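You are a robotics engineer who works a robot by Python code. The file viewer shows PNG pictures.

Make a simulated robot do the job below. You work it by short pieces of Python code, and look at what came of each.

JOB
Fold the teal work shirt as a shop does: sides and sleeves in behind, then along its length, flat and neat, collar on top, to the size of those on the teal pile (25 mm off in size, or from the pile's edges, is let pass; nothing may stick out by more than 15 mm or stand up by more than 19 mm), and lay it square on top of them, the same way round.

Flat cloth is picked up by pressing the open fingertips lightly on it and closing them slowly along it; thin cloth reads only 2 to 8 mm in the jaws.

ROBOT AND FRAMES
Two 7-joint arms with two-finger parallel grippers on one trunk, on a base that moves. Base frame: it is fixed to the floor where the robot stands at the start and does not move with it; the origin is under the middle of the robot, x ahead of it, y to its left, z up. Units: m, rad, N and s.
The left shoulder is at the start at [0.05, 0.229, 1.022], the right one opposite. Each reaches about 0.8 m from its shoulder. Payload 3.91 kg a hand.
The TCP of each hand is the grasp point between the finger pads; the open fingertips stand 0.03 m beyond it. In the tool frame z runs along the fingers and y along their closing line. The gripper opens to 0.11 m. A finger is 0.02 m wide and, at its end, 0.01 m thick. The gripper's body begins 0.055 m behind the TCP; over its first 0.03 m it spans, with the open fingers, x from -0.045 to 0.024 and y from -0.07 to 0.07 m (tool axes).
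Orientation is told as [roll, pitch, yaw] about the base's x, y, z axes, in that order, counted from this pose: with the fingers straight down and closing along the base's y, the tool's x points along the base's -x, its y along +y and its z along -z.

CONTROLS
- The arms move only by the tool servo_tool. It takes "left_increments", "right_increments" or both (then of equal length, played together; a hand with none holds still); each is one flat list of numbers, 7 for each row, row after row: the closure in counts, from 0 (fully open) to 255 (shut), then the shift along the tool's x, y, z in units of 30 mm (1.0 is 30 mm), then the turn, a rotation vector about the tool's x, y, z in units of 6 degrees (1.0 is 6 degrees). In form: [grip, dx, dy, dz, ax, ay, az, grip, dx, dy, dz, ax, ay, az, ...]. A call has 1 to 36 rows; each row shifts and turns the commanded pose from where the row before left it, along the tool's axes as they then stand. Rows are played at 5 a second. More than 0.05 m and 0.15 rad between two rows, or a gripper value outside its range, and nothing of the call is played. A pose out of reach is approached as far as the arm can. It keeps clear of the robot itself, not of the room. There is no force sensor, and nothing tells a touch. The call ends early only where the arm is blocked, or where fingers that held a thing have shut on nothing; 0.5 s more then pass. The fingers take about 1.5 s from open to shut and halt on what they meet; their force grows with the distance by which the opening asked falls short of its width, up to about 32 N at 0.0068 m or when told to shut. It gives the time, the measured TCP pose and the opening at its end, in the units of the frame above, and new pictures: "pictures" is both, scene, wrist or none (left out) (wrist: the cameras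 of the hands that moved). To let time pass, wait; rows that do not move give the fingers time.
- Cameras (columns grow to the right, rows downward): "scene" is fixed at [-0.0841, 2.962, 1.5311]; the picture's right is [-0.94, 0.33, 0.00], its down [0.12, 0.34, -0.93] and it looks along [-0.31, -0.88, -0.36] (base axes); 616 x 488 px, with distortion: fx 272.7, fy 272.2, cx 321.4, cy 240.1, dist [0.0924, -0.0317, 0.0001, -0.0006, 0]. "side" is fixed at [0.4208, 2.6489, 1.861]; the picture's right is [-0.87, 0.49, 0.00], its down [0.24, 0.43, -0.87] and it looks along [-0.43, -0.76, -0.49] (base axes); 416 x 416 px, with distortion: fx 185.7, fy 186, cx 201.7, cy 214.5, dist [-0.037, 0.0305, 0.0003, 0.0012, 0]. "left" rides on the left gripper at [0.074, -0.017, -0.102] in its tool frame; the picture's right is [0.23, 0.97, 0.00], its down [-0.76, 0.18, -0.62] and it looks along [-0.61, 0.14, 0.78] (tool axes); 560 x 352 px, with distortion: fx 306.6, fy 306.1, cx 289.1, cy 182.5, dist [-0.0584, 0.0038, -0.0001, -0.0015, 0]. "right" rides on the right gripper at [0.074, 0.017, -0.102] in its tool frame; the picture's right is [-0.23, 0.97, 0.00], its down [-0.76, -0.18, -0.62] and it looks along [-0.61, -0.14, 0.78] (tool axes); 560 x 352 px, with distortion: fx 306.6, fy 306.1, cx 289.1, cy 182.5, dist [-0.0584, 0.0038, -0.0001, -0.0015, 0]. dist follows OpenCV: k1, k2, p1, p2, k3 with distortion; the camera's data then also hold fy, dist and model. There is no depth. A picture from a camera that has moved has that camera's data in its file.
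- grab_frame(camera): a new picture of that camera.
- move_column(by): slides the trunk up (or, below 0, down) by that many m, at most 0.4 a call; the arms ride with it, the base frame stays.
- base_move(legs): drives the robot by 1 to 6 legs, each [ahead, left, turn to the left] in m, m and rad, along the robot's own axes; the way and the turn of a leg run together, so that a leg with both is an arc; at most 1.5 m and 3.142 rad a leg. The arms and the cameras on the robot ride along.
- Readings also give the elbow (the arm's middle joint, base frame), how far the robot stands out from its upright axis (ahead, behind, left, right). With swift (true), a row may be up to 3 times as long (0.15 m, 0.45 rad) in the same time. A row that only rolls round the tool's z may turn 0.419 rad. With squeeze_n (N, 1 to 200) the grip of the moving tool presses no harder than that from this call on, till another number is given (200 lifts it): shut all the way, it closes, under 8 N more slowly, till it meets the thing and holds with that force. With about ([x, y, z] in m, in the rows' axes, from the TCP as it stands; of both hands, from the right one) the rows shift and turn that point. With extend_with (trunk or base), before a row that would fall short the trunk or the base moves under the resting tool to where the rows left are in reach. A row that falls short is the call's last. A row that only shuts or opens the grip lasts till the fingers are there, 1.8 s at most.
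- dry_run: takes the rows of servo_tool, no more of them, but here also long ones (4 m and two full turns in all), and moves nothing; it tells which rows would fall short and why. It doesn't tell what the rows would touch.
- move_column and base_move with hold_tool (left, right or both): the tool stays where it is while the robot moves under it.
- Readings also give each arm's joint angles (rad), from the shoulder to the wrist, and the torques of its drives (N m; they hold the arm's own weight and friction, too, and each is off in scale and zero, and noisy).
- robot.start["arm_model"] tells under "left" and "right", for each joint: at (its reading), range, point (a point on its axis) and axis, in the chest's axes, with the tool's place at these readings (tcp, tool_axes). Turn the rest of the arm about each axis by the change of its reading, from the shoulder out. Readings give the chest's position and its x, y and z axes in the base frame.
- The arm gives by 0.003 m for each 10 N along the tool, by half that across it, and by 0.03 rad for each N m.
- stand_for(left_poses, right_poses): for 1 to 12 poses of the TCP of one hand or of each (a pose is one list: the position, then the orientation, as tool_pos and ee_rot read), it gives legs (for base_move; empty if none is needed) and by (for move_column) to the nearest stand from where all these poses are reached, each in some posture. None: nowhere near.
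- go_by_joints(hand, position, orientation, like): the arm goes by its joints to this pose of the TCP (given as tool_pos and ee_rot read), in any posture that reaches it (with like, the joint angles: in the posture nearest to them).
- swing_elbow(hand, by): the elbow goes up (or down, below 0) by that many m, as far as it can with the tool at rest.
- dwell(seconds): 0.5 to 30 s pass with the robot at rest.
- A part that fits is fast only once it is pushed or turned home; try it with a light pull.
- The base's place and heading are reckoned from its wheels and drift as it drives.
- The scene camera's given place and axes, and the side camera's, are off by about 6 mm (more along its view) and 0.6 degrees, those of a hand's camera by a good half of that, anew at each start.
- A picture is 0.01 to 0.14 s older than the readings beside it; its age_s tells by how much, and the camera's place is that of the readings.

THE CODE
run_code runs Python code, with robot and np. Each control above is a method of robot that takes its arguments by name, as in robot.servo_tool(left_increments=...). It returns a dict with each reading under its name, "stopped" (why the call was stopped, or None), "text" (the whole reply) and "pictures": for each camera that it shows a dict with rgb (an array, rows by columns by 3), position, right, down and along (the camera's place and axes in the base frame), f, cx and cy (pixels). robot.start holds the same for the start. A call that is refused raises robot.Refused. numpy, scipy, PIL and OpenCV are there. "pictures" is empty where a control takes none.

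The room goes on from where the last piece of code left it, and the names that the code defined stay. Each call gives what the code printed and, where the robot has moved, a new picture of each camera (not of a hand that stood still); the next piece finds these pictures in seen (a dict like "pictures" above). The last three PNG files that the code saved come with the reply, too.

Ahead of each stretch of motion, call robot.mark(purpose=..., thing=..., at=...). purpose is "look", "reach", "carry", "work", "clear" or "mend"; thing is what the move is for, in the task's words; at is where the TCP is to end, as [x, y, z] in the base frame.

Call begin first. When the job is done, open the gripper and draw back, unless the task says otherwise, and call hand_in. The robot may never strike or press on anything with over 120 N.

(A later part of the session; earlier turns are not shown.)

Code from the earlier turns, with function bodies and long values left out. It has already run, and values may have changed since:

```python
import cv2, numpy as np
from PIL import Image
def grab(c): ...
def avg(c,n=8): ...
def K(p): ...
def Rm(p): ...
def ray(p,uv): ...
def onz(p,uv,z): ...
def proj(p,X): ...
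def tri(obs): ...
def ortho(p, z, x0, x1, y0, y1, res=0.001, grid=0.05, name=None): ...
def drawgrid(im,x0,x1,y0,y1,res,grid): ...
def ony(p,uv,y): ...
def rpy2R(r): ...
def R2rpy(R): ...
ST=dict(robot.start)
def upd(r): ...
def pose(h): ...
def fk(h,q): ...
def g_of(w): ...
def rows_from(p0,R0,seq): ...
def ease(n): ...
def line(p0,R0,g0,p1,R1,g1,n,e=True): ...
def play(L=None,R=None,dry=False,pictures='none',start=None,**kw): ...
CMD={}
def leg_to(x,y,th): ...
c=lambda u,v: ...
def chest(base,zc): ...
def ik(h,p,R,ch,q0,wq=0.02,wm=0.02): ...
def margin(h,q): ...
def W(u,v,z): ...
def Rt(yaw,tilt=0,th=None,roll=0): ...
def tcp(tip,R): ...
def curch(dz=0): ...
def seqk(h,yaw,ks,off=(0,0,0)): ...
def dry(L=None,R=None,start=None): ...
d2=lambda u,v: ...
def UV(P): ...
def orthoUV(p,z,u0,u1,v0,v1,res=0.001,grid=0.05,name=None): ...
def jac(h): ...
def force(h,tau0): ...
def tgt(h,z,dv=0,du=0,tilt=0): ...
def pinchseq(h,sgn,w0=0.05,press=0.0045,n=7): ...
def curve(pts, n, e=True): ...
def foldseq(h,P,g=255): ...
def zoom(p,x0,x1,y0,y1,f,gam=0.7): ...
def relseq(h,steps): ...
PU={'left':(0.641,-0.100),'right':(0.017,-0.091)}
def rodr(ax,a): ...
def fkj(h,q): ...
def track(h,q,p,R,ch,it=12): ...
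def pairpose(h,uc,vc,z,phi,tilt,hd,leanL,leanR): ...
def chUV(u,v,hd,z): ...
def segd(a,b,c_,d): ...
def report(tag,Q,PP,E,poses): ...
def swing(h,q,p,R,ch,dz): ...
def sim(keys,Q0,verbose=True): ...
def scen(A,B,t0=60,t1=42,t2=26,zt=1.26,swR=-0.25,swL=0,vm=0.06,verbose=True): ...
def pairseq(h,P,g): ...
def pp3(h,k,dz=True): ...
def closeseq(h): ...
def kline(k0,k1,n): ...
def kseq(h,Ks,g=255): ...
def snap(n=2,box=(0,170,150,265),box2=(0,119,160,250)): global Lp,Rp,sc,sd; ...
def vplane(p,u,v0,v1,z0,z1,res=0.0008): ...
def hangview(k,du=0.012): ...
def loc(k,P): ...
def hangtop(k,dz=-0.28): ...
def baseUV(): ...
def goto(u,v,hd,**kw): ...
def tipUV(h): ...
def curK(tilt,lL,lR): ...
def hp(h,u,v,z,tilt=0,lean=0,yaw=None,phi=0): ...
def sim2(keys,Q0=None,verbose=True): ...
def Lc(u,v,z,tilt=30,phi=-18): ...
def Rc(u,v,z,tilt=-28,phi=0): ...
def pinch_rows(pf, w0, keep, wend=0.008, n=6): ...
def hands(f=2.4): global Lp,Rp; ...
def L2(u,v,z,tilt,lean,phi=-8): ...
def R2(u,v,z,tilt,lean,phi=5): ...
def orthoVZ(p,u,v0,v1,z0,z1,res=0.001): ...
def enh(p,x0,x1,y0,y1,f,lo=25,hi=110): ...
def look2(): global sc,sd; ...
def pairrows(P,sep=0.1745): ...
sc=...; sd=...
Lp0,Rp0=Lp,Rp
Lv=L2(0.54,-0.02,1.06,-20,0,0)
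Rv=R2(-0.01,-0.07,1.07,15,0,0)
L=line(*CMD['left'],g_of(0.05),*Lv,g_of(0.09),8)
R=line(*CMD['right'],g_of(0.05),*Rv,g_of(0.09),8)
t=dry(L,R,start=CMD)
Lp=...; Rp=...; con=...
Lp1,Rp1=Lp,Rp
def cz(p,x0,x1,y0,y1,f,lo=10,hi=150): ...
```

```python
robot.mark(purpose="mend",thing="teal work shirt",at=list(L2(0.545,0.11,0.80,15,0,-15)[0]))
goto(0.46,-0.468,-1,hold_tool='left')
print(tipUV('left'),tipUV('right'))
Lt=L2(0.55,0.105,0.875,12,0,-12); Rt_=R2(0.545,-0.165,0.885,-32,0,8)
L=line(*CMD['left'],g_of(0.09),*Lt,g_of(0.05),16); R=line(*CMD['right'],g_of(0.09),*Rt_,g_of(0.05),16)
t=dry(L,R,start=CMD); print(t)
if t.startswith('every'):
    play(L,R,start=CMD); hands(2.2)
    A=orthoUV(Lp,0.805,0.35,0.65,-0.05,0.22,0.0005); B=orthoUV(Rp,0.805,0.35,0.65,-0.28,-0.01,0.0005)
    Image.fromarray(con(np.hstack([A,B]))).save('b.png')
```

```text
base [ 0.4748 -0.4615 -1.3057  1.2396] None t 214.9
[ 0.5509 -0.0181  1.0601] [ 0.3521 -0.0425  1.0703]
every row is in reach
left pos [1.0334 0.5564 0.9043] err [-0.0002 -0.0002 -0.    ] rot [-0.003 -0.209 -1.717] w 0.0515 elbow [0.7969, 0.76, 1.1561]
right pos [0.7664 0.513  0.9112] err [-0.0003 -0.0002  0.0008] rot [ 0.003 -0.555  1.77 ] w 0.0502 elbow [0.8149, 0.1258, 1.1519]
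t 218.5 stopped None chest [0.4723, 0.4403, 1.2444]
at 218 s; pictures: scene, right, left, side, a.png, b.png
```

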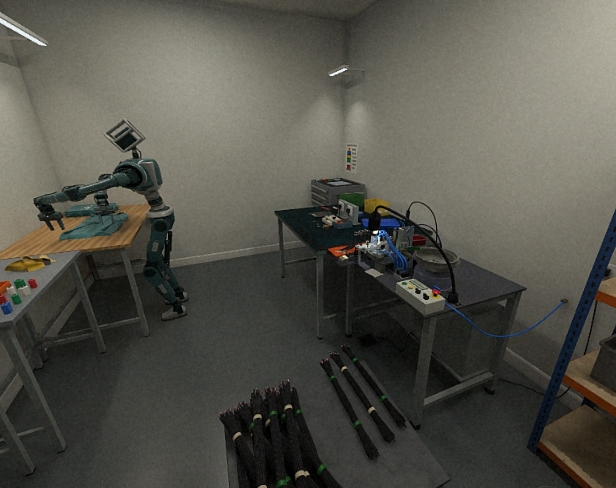

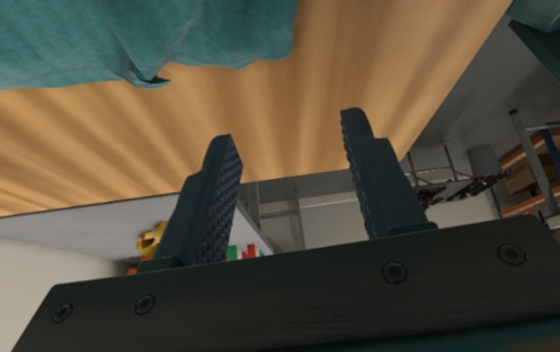

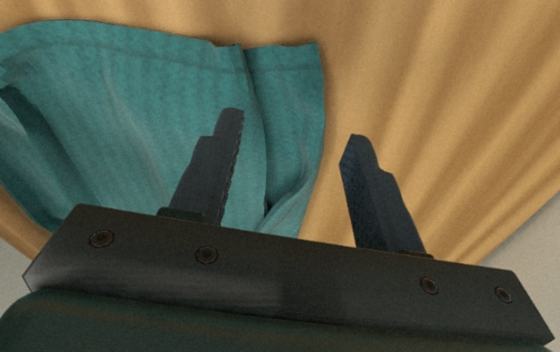

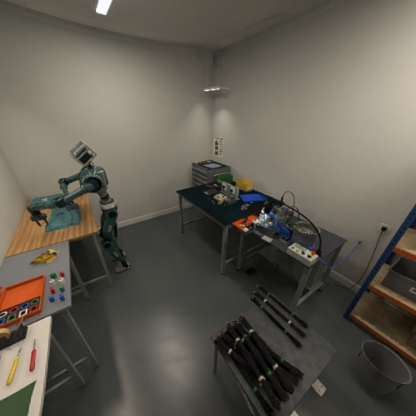

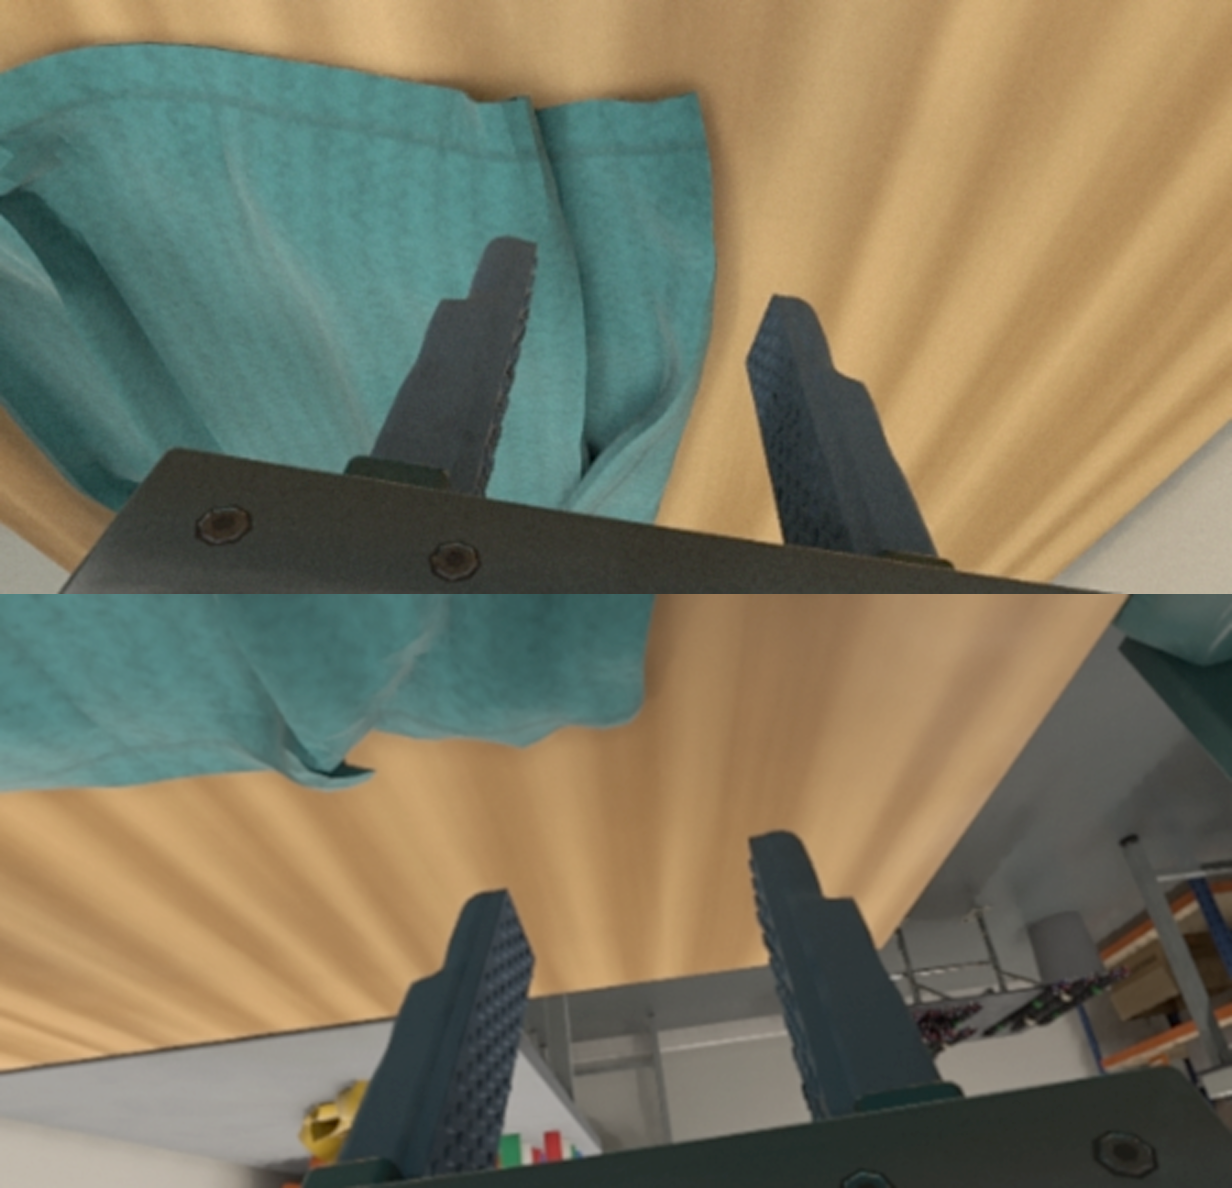

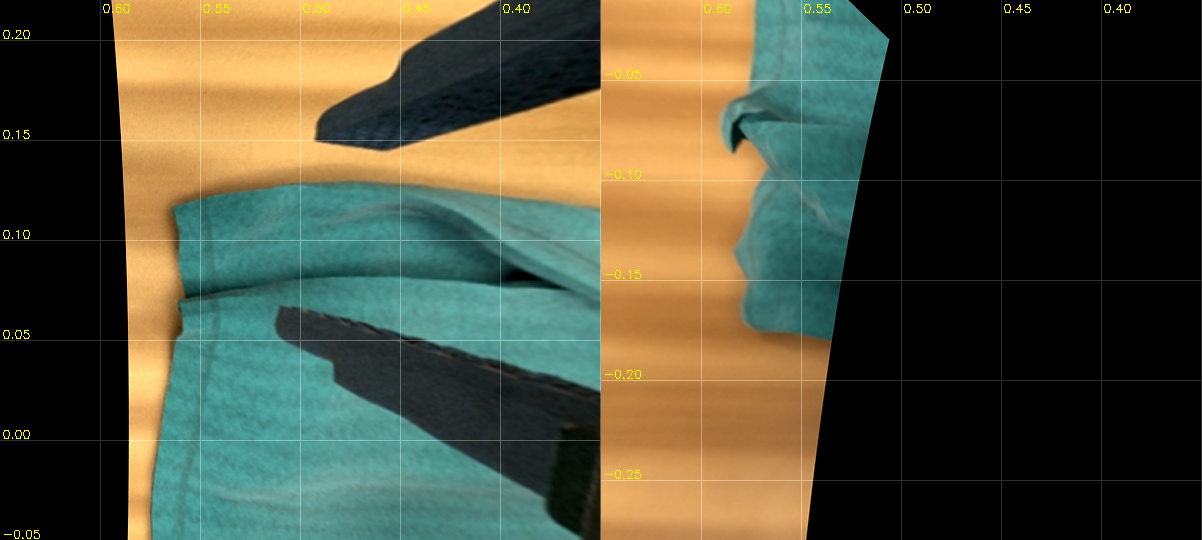

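```python
pl=lambda z: L2(0.546,0.108,z,12,-1.5,-8); pr=lambda z: R2(0.553,-0.162,z,-30,1.5,6)
L=line(*CMD['left'],g_of(0.05),*pl(0.807),g_of(0.046),6); R=line(*CMD['right'],g_of(0.05),*pr(0.813),g_of(0.05),6)
t=dry(L,R,start=CMD); print(t)
if t.startswith('every'):
    robot.mark(purpose="mend",thing="teal work shirt",at=list(pl(0.8)[0]))
    play(L,R,start=CMD)
    tau0={h:np.array(ST[h+'_joint torques']) for h in PU}
    play(line(*CMD['left'],g_of(0.046),*pl(0.7985),g_of(0.046),2),line(*CMD['right'],g_of(0.05),*pr(0.8045),g_of(0.05),2),start=CMD)
    for h in PU: print(h,force(h,tau0[h]),tipUV(h))
    hands(2.2)
```

```text
every row is in reach
left pos [1.0372 0.5534 0.8365] err [-0.      0.0006  0.0002] rot [-0.032 -0.209 -1.646] w 0.0455 elbow [0.7938, 0.7221, 1.1221]
right pos [0.7674 0.5219 0.8386] err [-0.0004 -0.0001 -0.0004] rot [-0.026 -0.526  1.735] w 0.0502 elbow [0.801, 0.1462, 1.1059]
t 220.2 stopped None chest [0.4723, 0.4403, 1.2444]
left pos [1.038  0.5524 0.8302] err [ 0.0008 -0.0004  0.0024] rot [-0.031 -0.208 -1.647] w 0.0457 elbow [0.7942, 0.7161, 1.119]
right pos [0.7677 0.5222 0.8326] err [-0.0001  0.0002  0.0021] rot [-0.033 -0.529  1.738] w 0.05 elbow [0.7991, 0.1471, 1.1028]
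t 221.0 stopped None chest [0.4715, 0.4398, 1.2447]
left [-2.1172  1.9755  7.0863] [0.5456 0.1086 0.8009]
right [0.6052 0.1316 4.1556] [ 0.5534 -0.1619  0.8067]
at 221 s; pictures: scene, right, left, side, a.png
```

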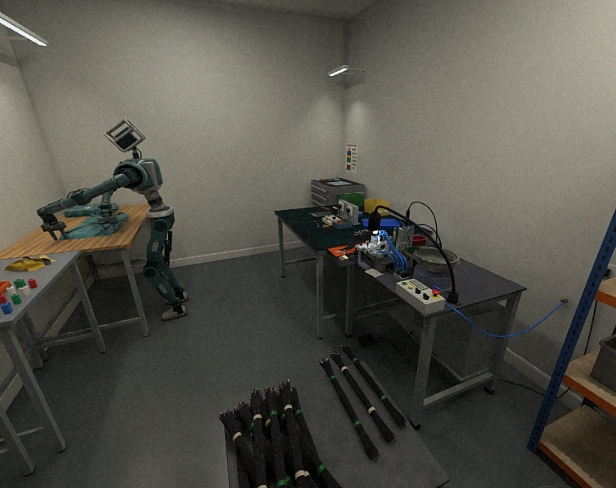

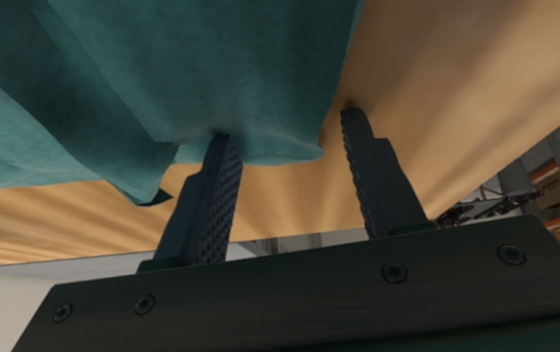

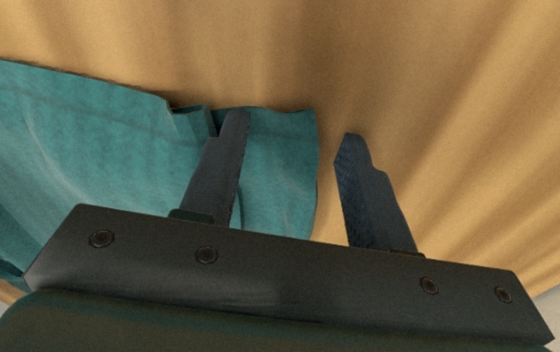

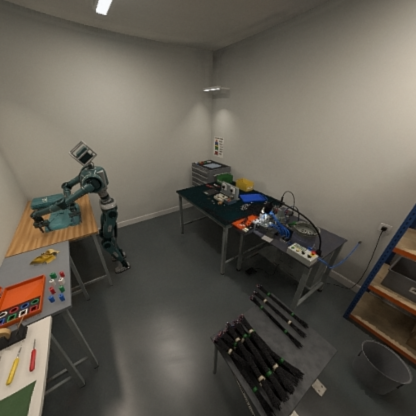

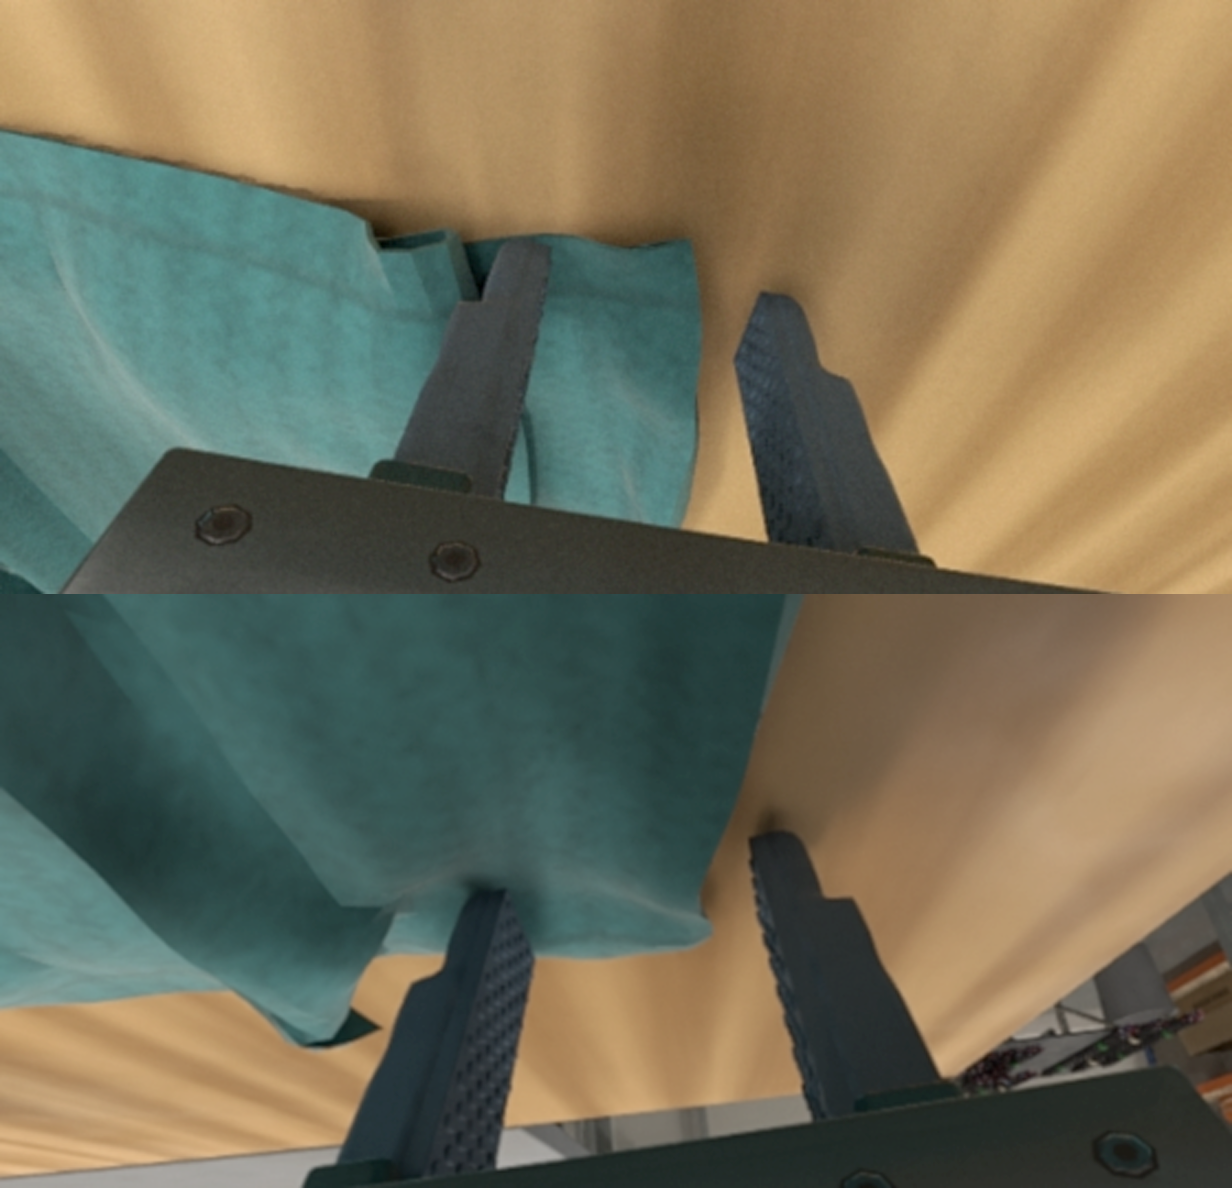

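```python
L=pinch_rows(CMD['left'],0.046,None); R=pinch_rows(CMD['right'],0.05,None)
play(L,R,start=CMD)
print(ST['left_grip_width'],ST['right_grip_width'])
L=line(*CMD['left'],255,*L2(0.555,0.12,0.85,12,3,-8),255,5); R=line(*CMD['right'],255,*R2(0.56,-0.178,0.855,-31,-2,6),255,5)
if ST['left_grip_width']>0.0012 and ST['right_grip_width']>0.0012: play(L,R,start=CMD)
snap(4,(20,150,170,260),(10,101,180,245))
```

```text
left pos [1.0379 0.5526 0.8308] err [ 0.0007 -0.0002  0.003 ] rot [-0.023 -0.213 -1.646] w 0.0026 elbow [0.7931, 0.719, 1.1181]
right pos [0.7675 0.5222 0.8331] err [-0.0003  0.0002  0.0026] rot [-0.03 -0.53  1.74] w 0.0038 elbow [0.7989, 0.1459, 1.103]
t 224.2 stopped None chest [0.4715, 0.4397, 1.2445]
0.0026 0.0038
left pos [1.0461 0.5634 0.8796] err [-0.0002  0.0007  0.0003] rot [ 0.053 -0.211 -1.651] w 0.0025 elbow [0.794, 0.7579, 1.1441]
right pos [0.7531 0.5276 0.8815] err [-0.0001 -0.0002  0.0008] rot [ 0.037 -0.543  1.74 ] w 0.0037 elbow [0.8121, 0.1461, 1.1301]
t 225.6 stopped None chest [0.4721, 0.4402, 1.2443]
at 227 s; pictures: scene, right, left, side, a.png, b.png
```

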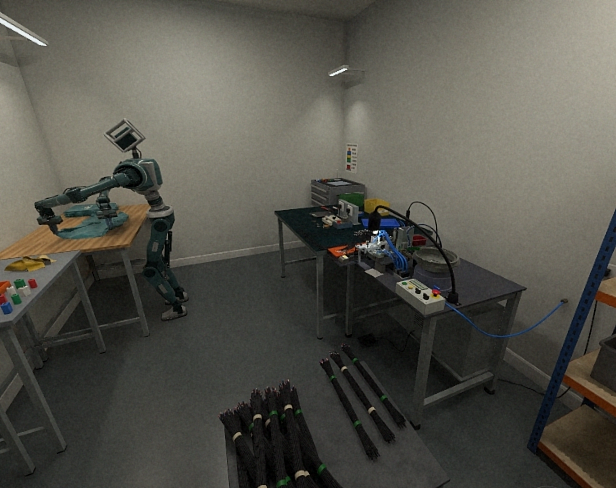

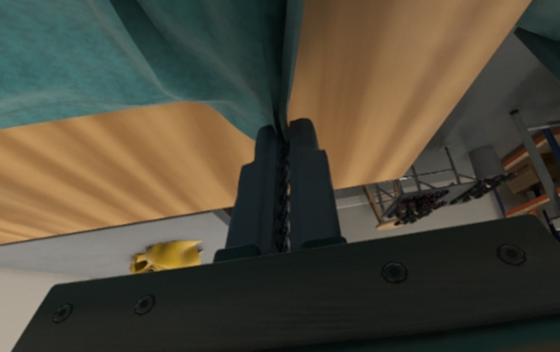

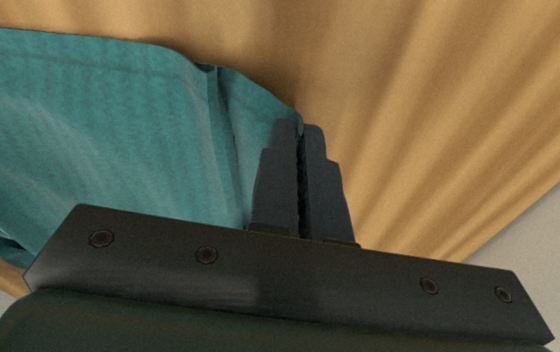

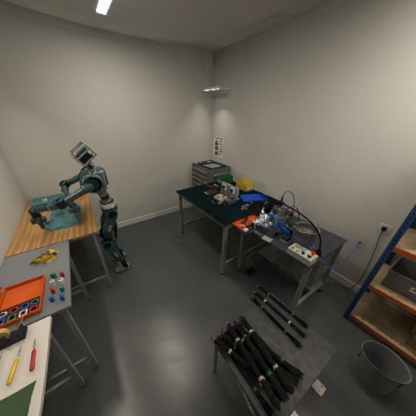

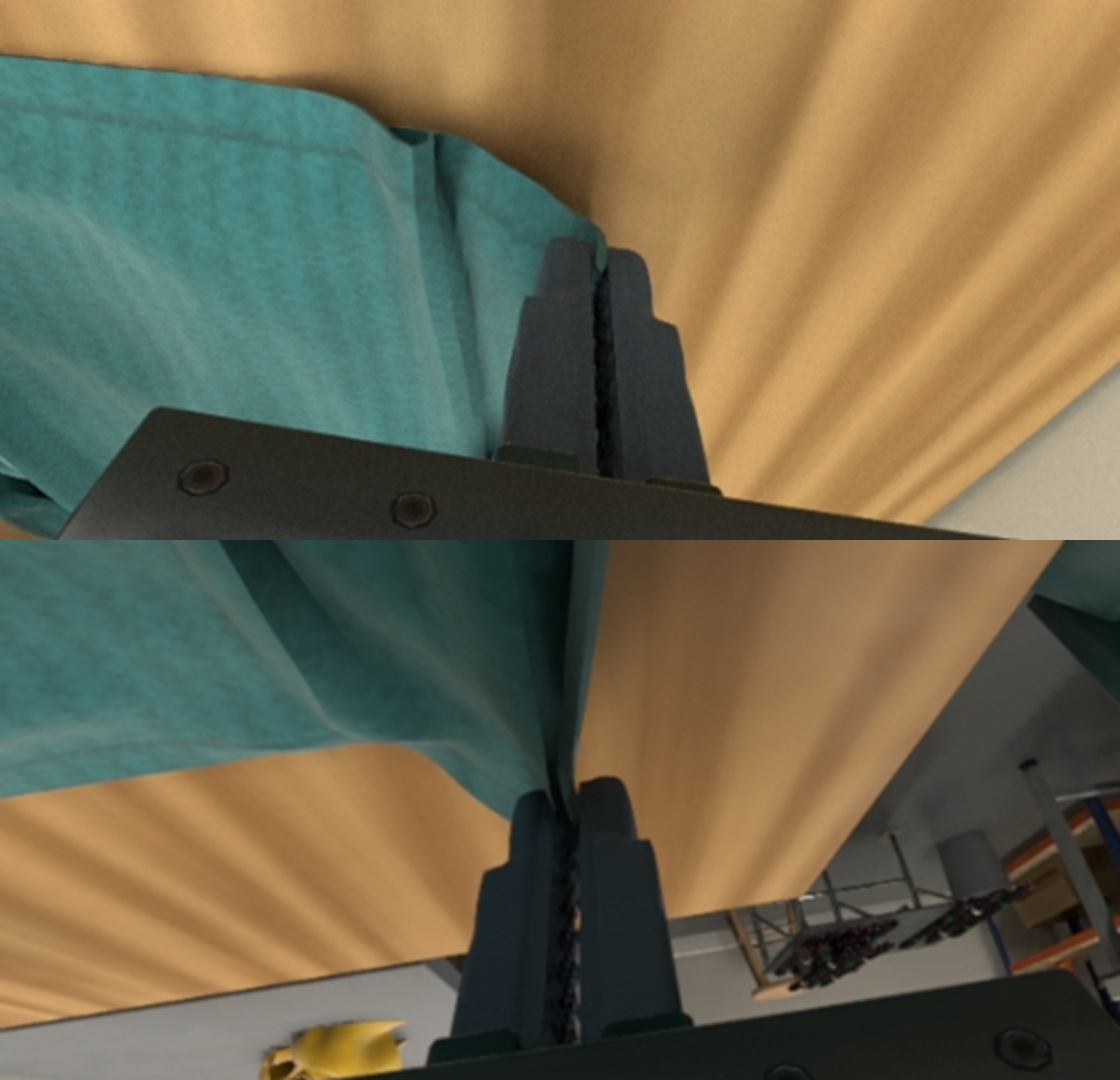

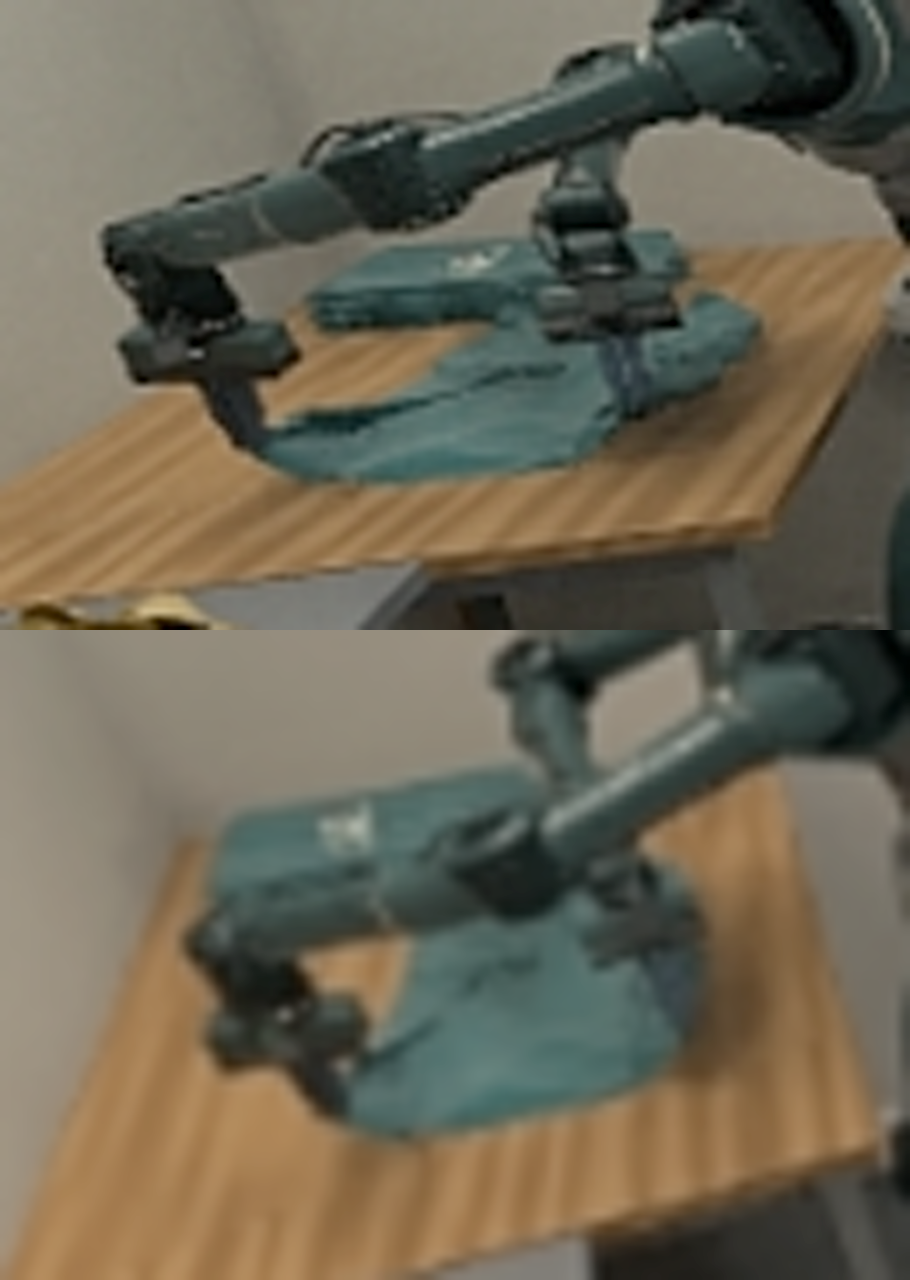

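```python
P=curve([[0.555,0.85,0.12,-0.178,3,-2,0.005],[0.54,0.93,0.155,-0.22,12,-8,0.003],[0.495,1.05,0.18,-0.245,22,-14,0]],12)
L=[(*L2(u,vl,z,12,ll,-6),255) for u,z,vl,vr,ll,lr,du in P]
R=[(*R2(u+du,vr,z+0.003,-31,lr,6),255) for u,z,vl,vr,ll,lr,du in P]
t=dry(L,R,start=CMD); print(t)
if t.startswith('every'):
    robot.mark(purpose="mend",thing="teal work shirt",at=list(L[-1][0]))
    play(L,R,start=CMD); snap(4,(20,150,160,260),(10,101,175,245))
```

```text
every row is in reach
left pos [1.1    0.5066 1.0775] err [-0.      0.0001  0.0003] rot [ 0.385 -0.206 -1.616] w 0.0025 elbow [0.8129, 0.7521, 1.233]
right pos [0.6967 0.4597 1.0787] err [ 0.0003 -0.0006  0.0007] rot [ 0.241 -0.543  1.74 ] w 0.0036 elbow [0.81, 0.077, 1.2311]
t 229.9 stopped None chest [0.4722, 0.4402, 1.2446]
at 236 s; pictures: scene, right, left, side, a.png, b.png
```

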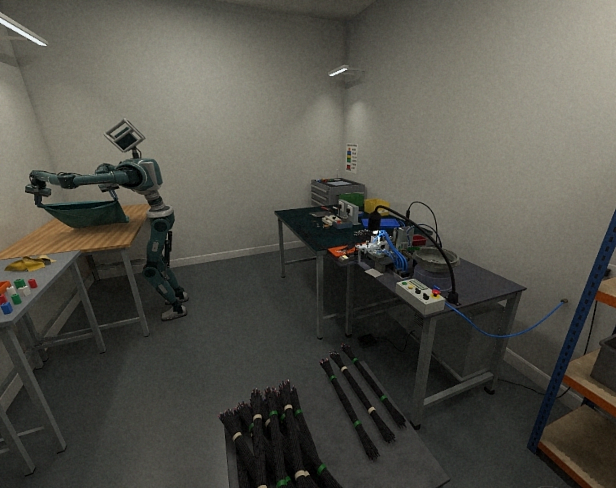

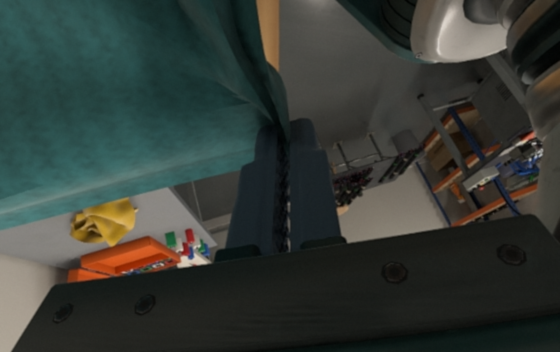

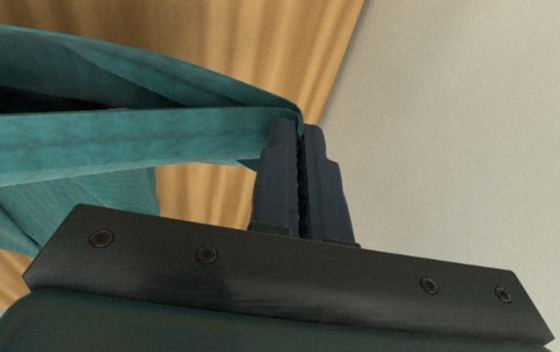

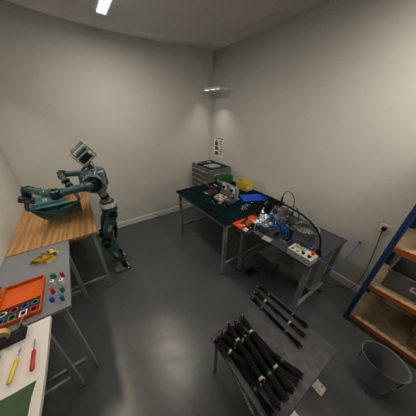

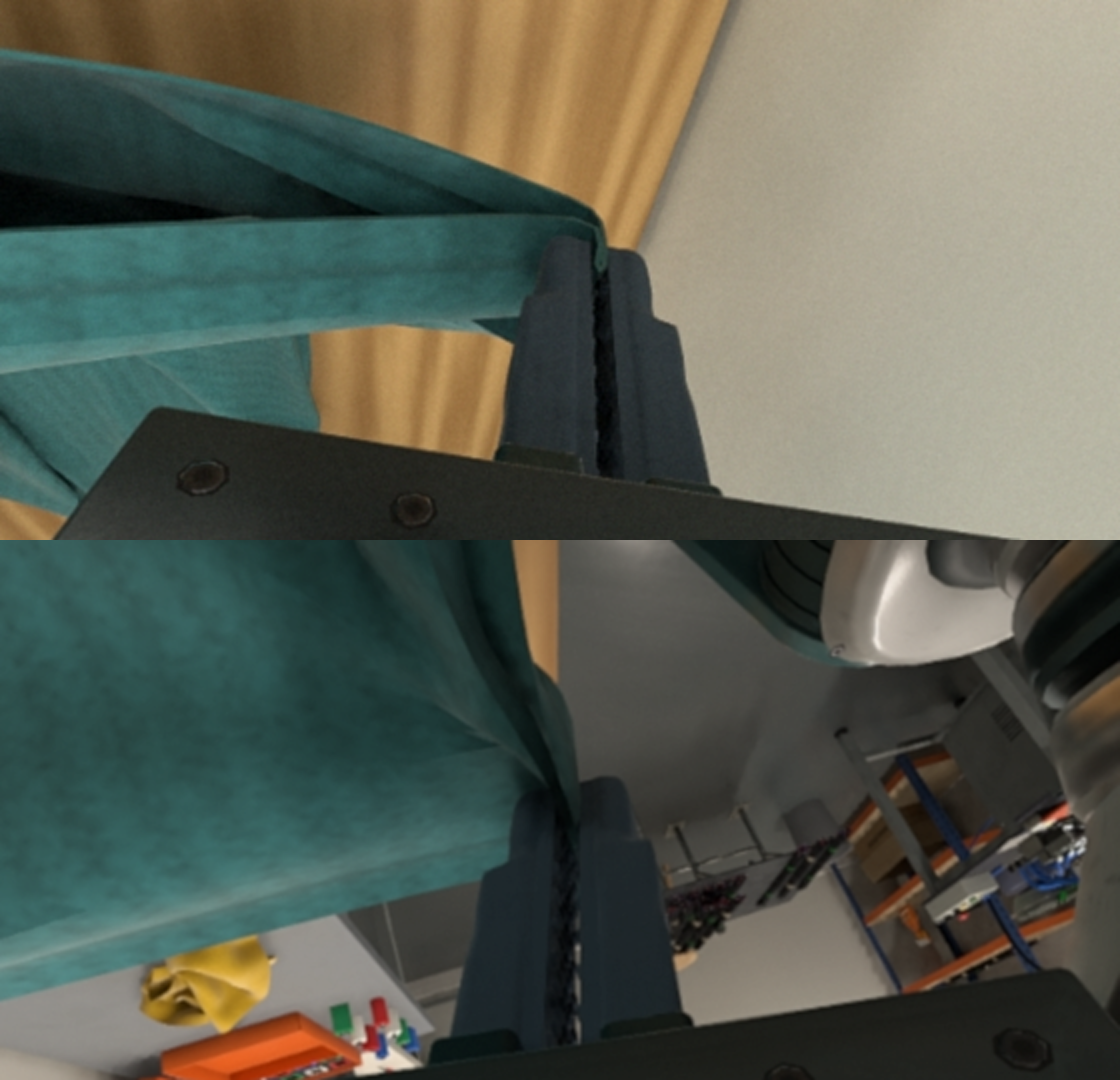

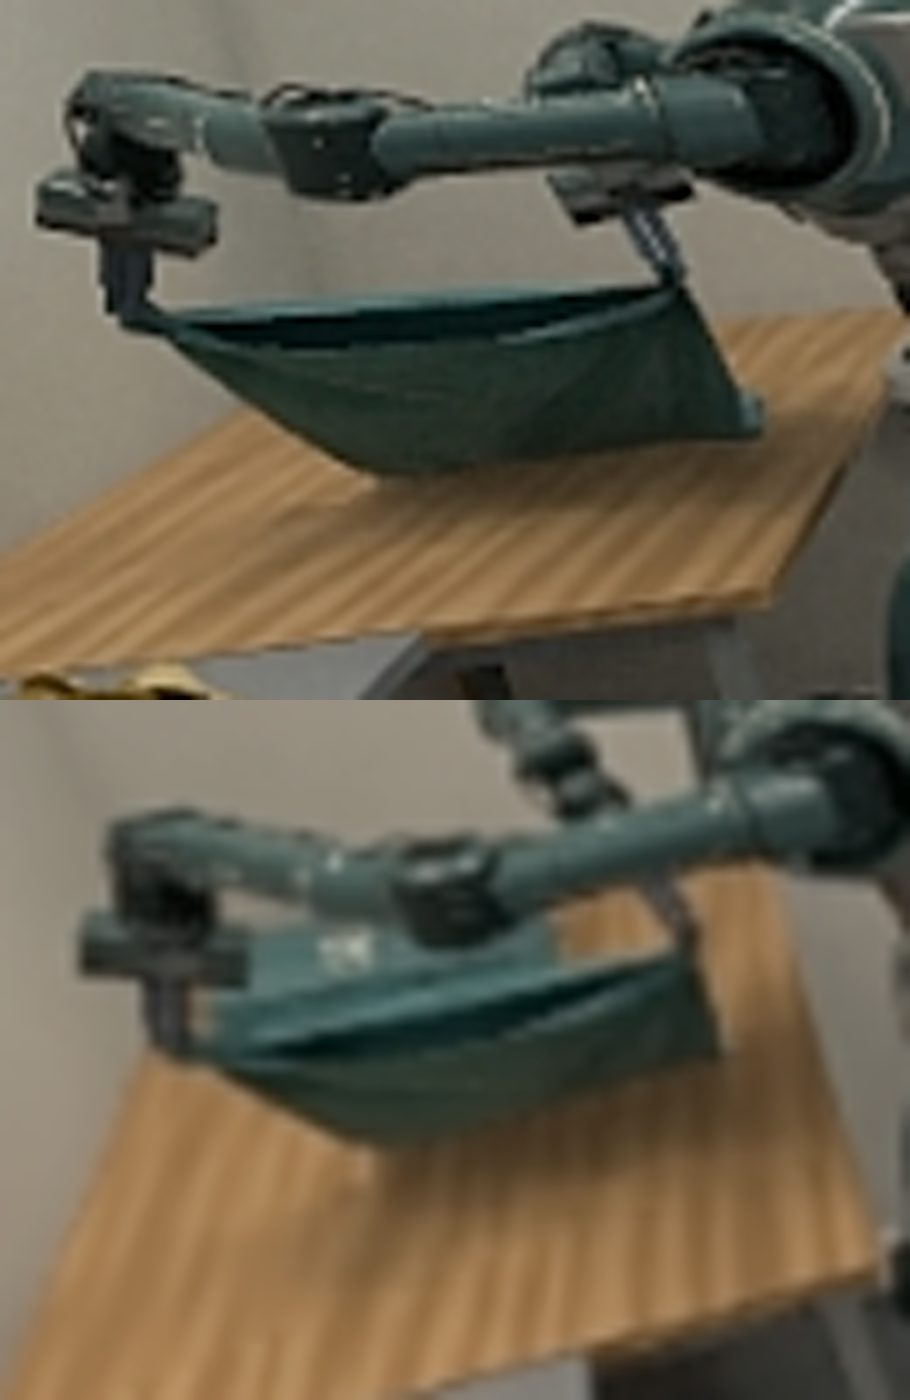

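```python
P=curve([[0.495,1.05,0.18,-0.245,22,-14,0],[0.575,0.94,0.182,-0.246,22,-14,0.003],[0.615,0.86,0.183,-0.247,22,-14,0.005],[0.628,0.815,0.184,-0.247,22,-14,0.007]],12)
L=[(*L2(u,vl,z,12,ll,-4),255) for u,z,vl,vr,ll,lr,du in P]
R=[(*R2(u+du,vr,z+0.006,-33,lr,5),255) for u,z,vl,vr,ll,lr,du in P]
t=dry(L,R,start=CMD); print(t)
if t.startswith('every'):
    robot.mark(purpose="mend",thing="teal work shirt",at=list(L[-1][0]))
    play(L,R,start=CMD); snap(4,(20,150,170,260),(10,101,180,245))
    A=orthoUV(sc,0.802,-0.2,0.75,-0.33,0.27,0.001); B=orthoUV(sd,0.802,-0.2,0.75,-0.33,0.27,0.001)
    Image.fromarray(np.vstack([A,B])).save('c.png')
```

```text
every row is in reach
left pos [1.0952 0.6391 0.8423] err [-0.0003  0.      0.0001] rot [ 0.384 -0.208 -1.58 ] w 0.0025 elbow [0.7708, 0.795, 1.1231]
right pos [0.6858 0.5985 0.8456] err [ 0.0001 -0.0004  0.0002] rot [ 0.246 -0.574  1.721] w 0.0036 elbow [0.801, 0.224, 1.0899]
t 238.5 stopped None chest [0.4721, 0.4402, 1.2445]
at 239 s; pictures: scene, right, left, side, a.png, b.png, c.png
```

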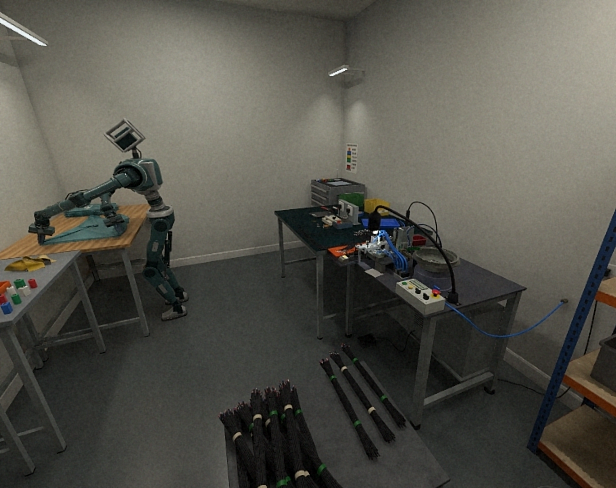

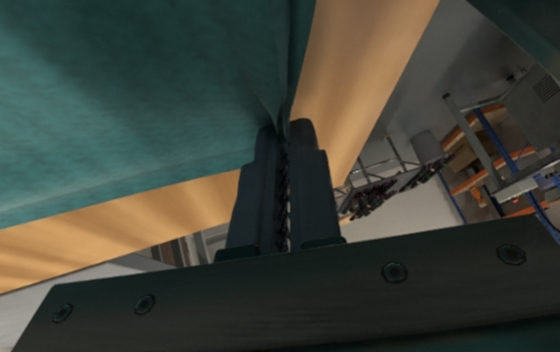

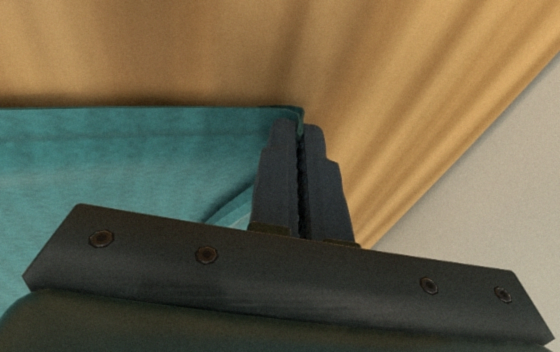

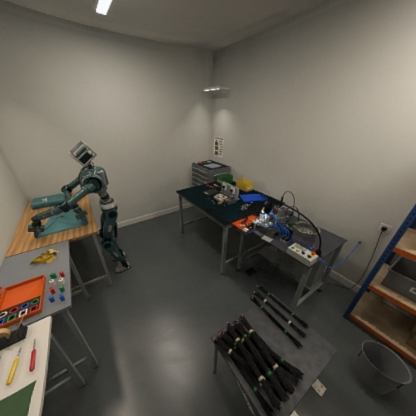

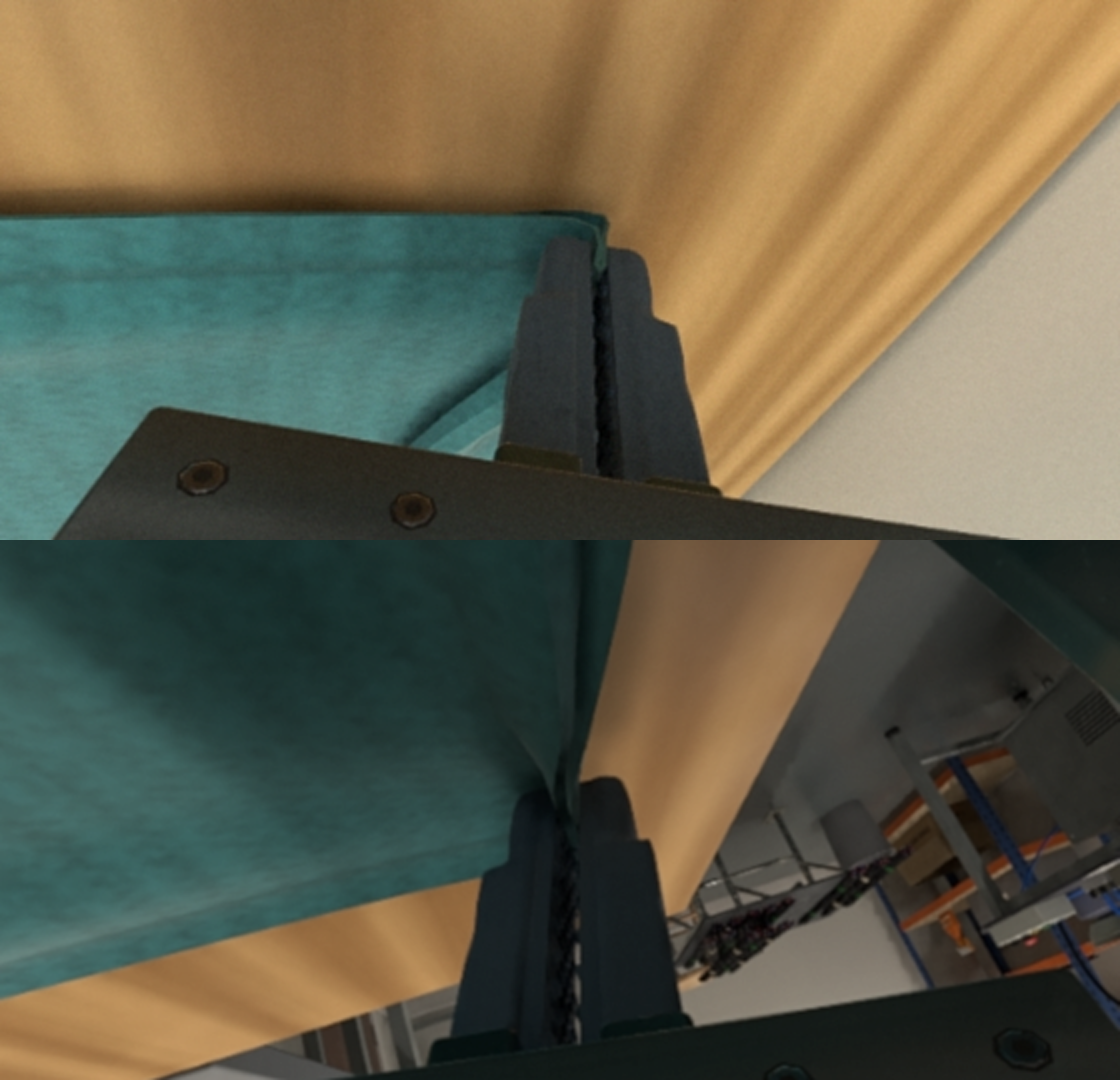

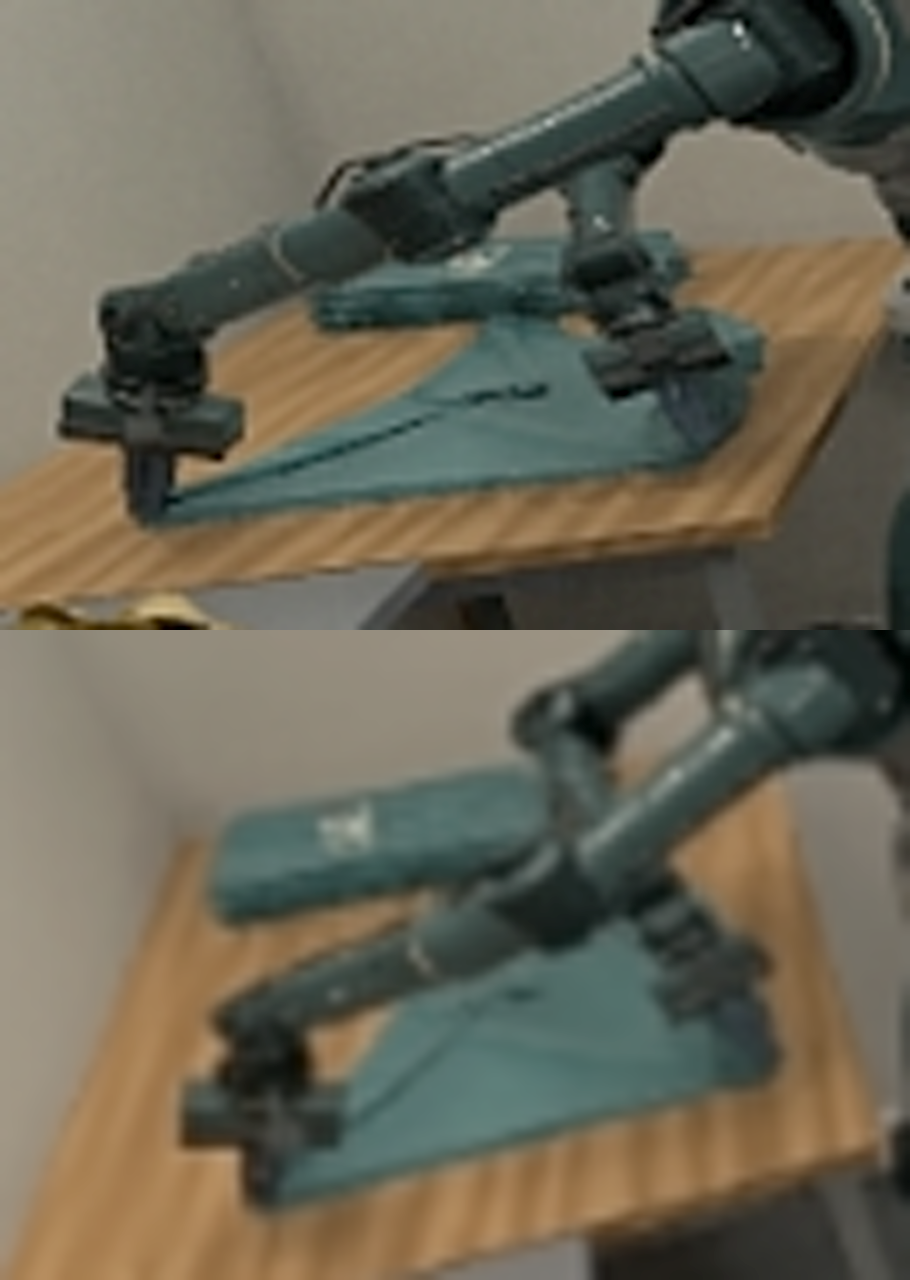

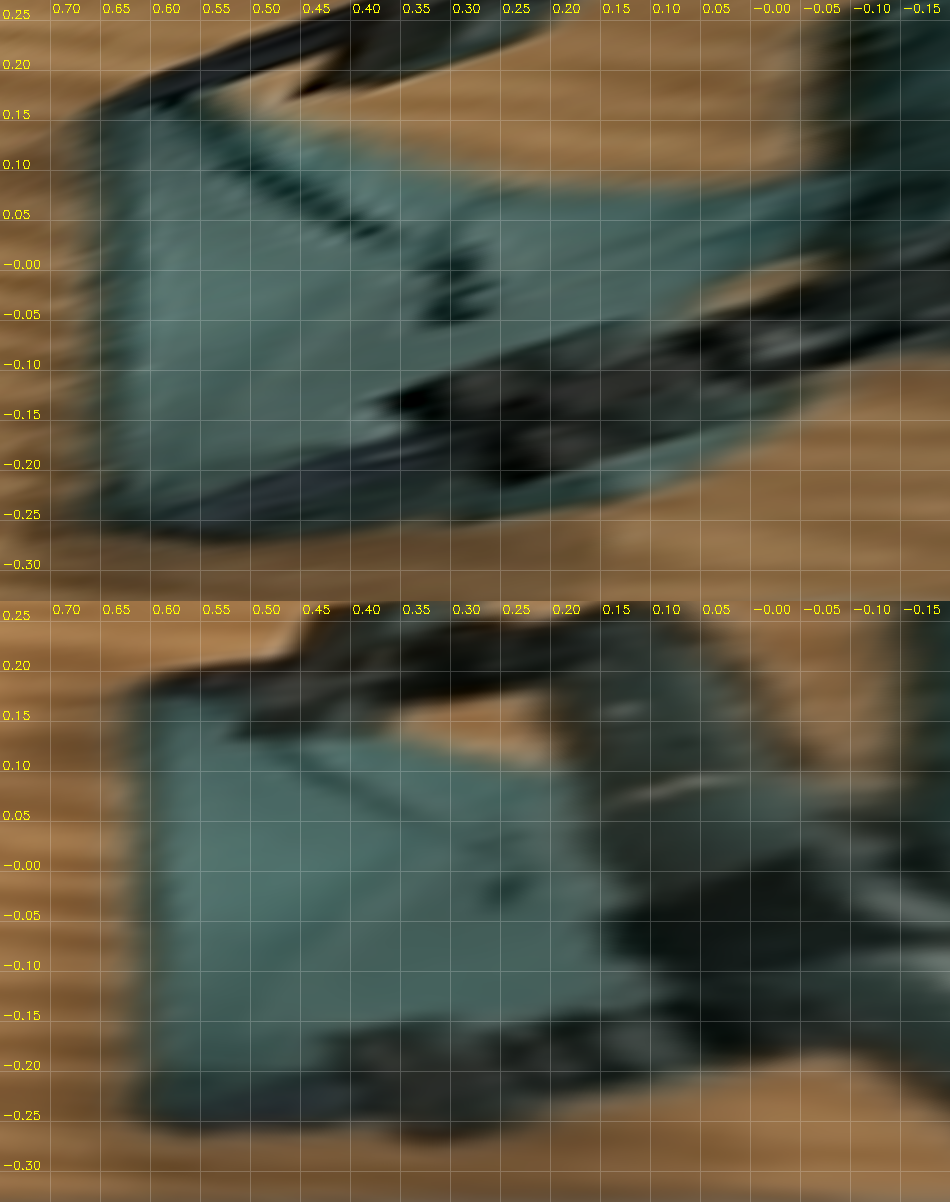

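```python
R=[(*R2(0.635,-0.249,0.818,-33,-12,5),g_of(0.012)),(*R2(0.635,-0.253,0.82,-33,-12,5),g_of(0.025)),(*R2(0.635,-0.255,0.83,-33,-12,5),g_of(0.04))]
P=curve([[0.635,0.83,-0.255,-33,-12,0.04],[0.60,0.90,-0.24,-28,-9,0.05],[0.40,1.01,-0.14,-5,-3,0.08],[0.17,1.05,-0.05,15,0,0.09]],18)
R+=[(*R2(u,v,z,t_,l_,2),g_of(w)) for u,z,v,t_,l_,w in P]
t=dry(None,R,start=CMD); print(t)
if t.startswith('every'):
    robot.mark(purpose="reach",thing="teal work shirt",at=list(R2(0.28,-0.02,0.81,0,0)[0]))
    play(None,R,start=CMD)
    Rp=avg('right',4); Rp2=Rp; sc=avg('scene',6); sd=avg('side',6)
    Image.fromarray(con(orthoUV(Rp,0.805,-0.05,0.48,-0.3,0.22,0.0005),10,150)).save('a.png')
    Image.fromarray(cz(Rp,130,440,0,260,4,10,150)).save('b.png')
    Image.fromarray(np.vstack([zoom(sc,20,150,190,260,8,0.8),zoom(sd,10,101,190,245,80/7,0.8)[:,:1040]])).save('c.png')
```

```text
every row is in reach
right pos [0.9003 0.1688 1.0792] err [-0.0005 -0.0005  0.0002] rot [0.005 0.262 1.668] w 0.0883 elbow [0.7229, -0.0268, 1.288]
t 243.4 stopped None chest [0.4722, 0.4403, 1.2434]
at 243 s; pictures: scene, right, side, a.png, b.png, c.png
```

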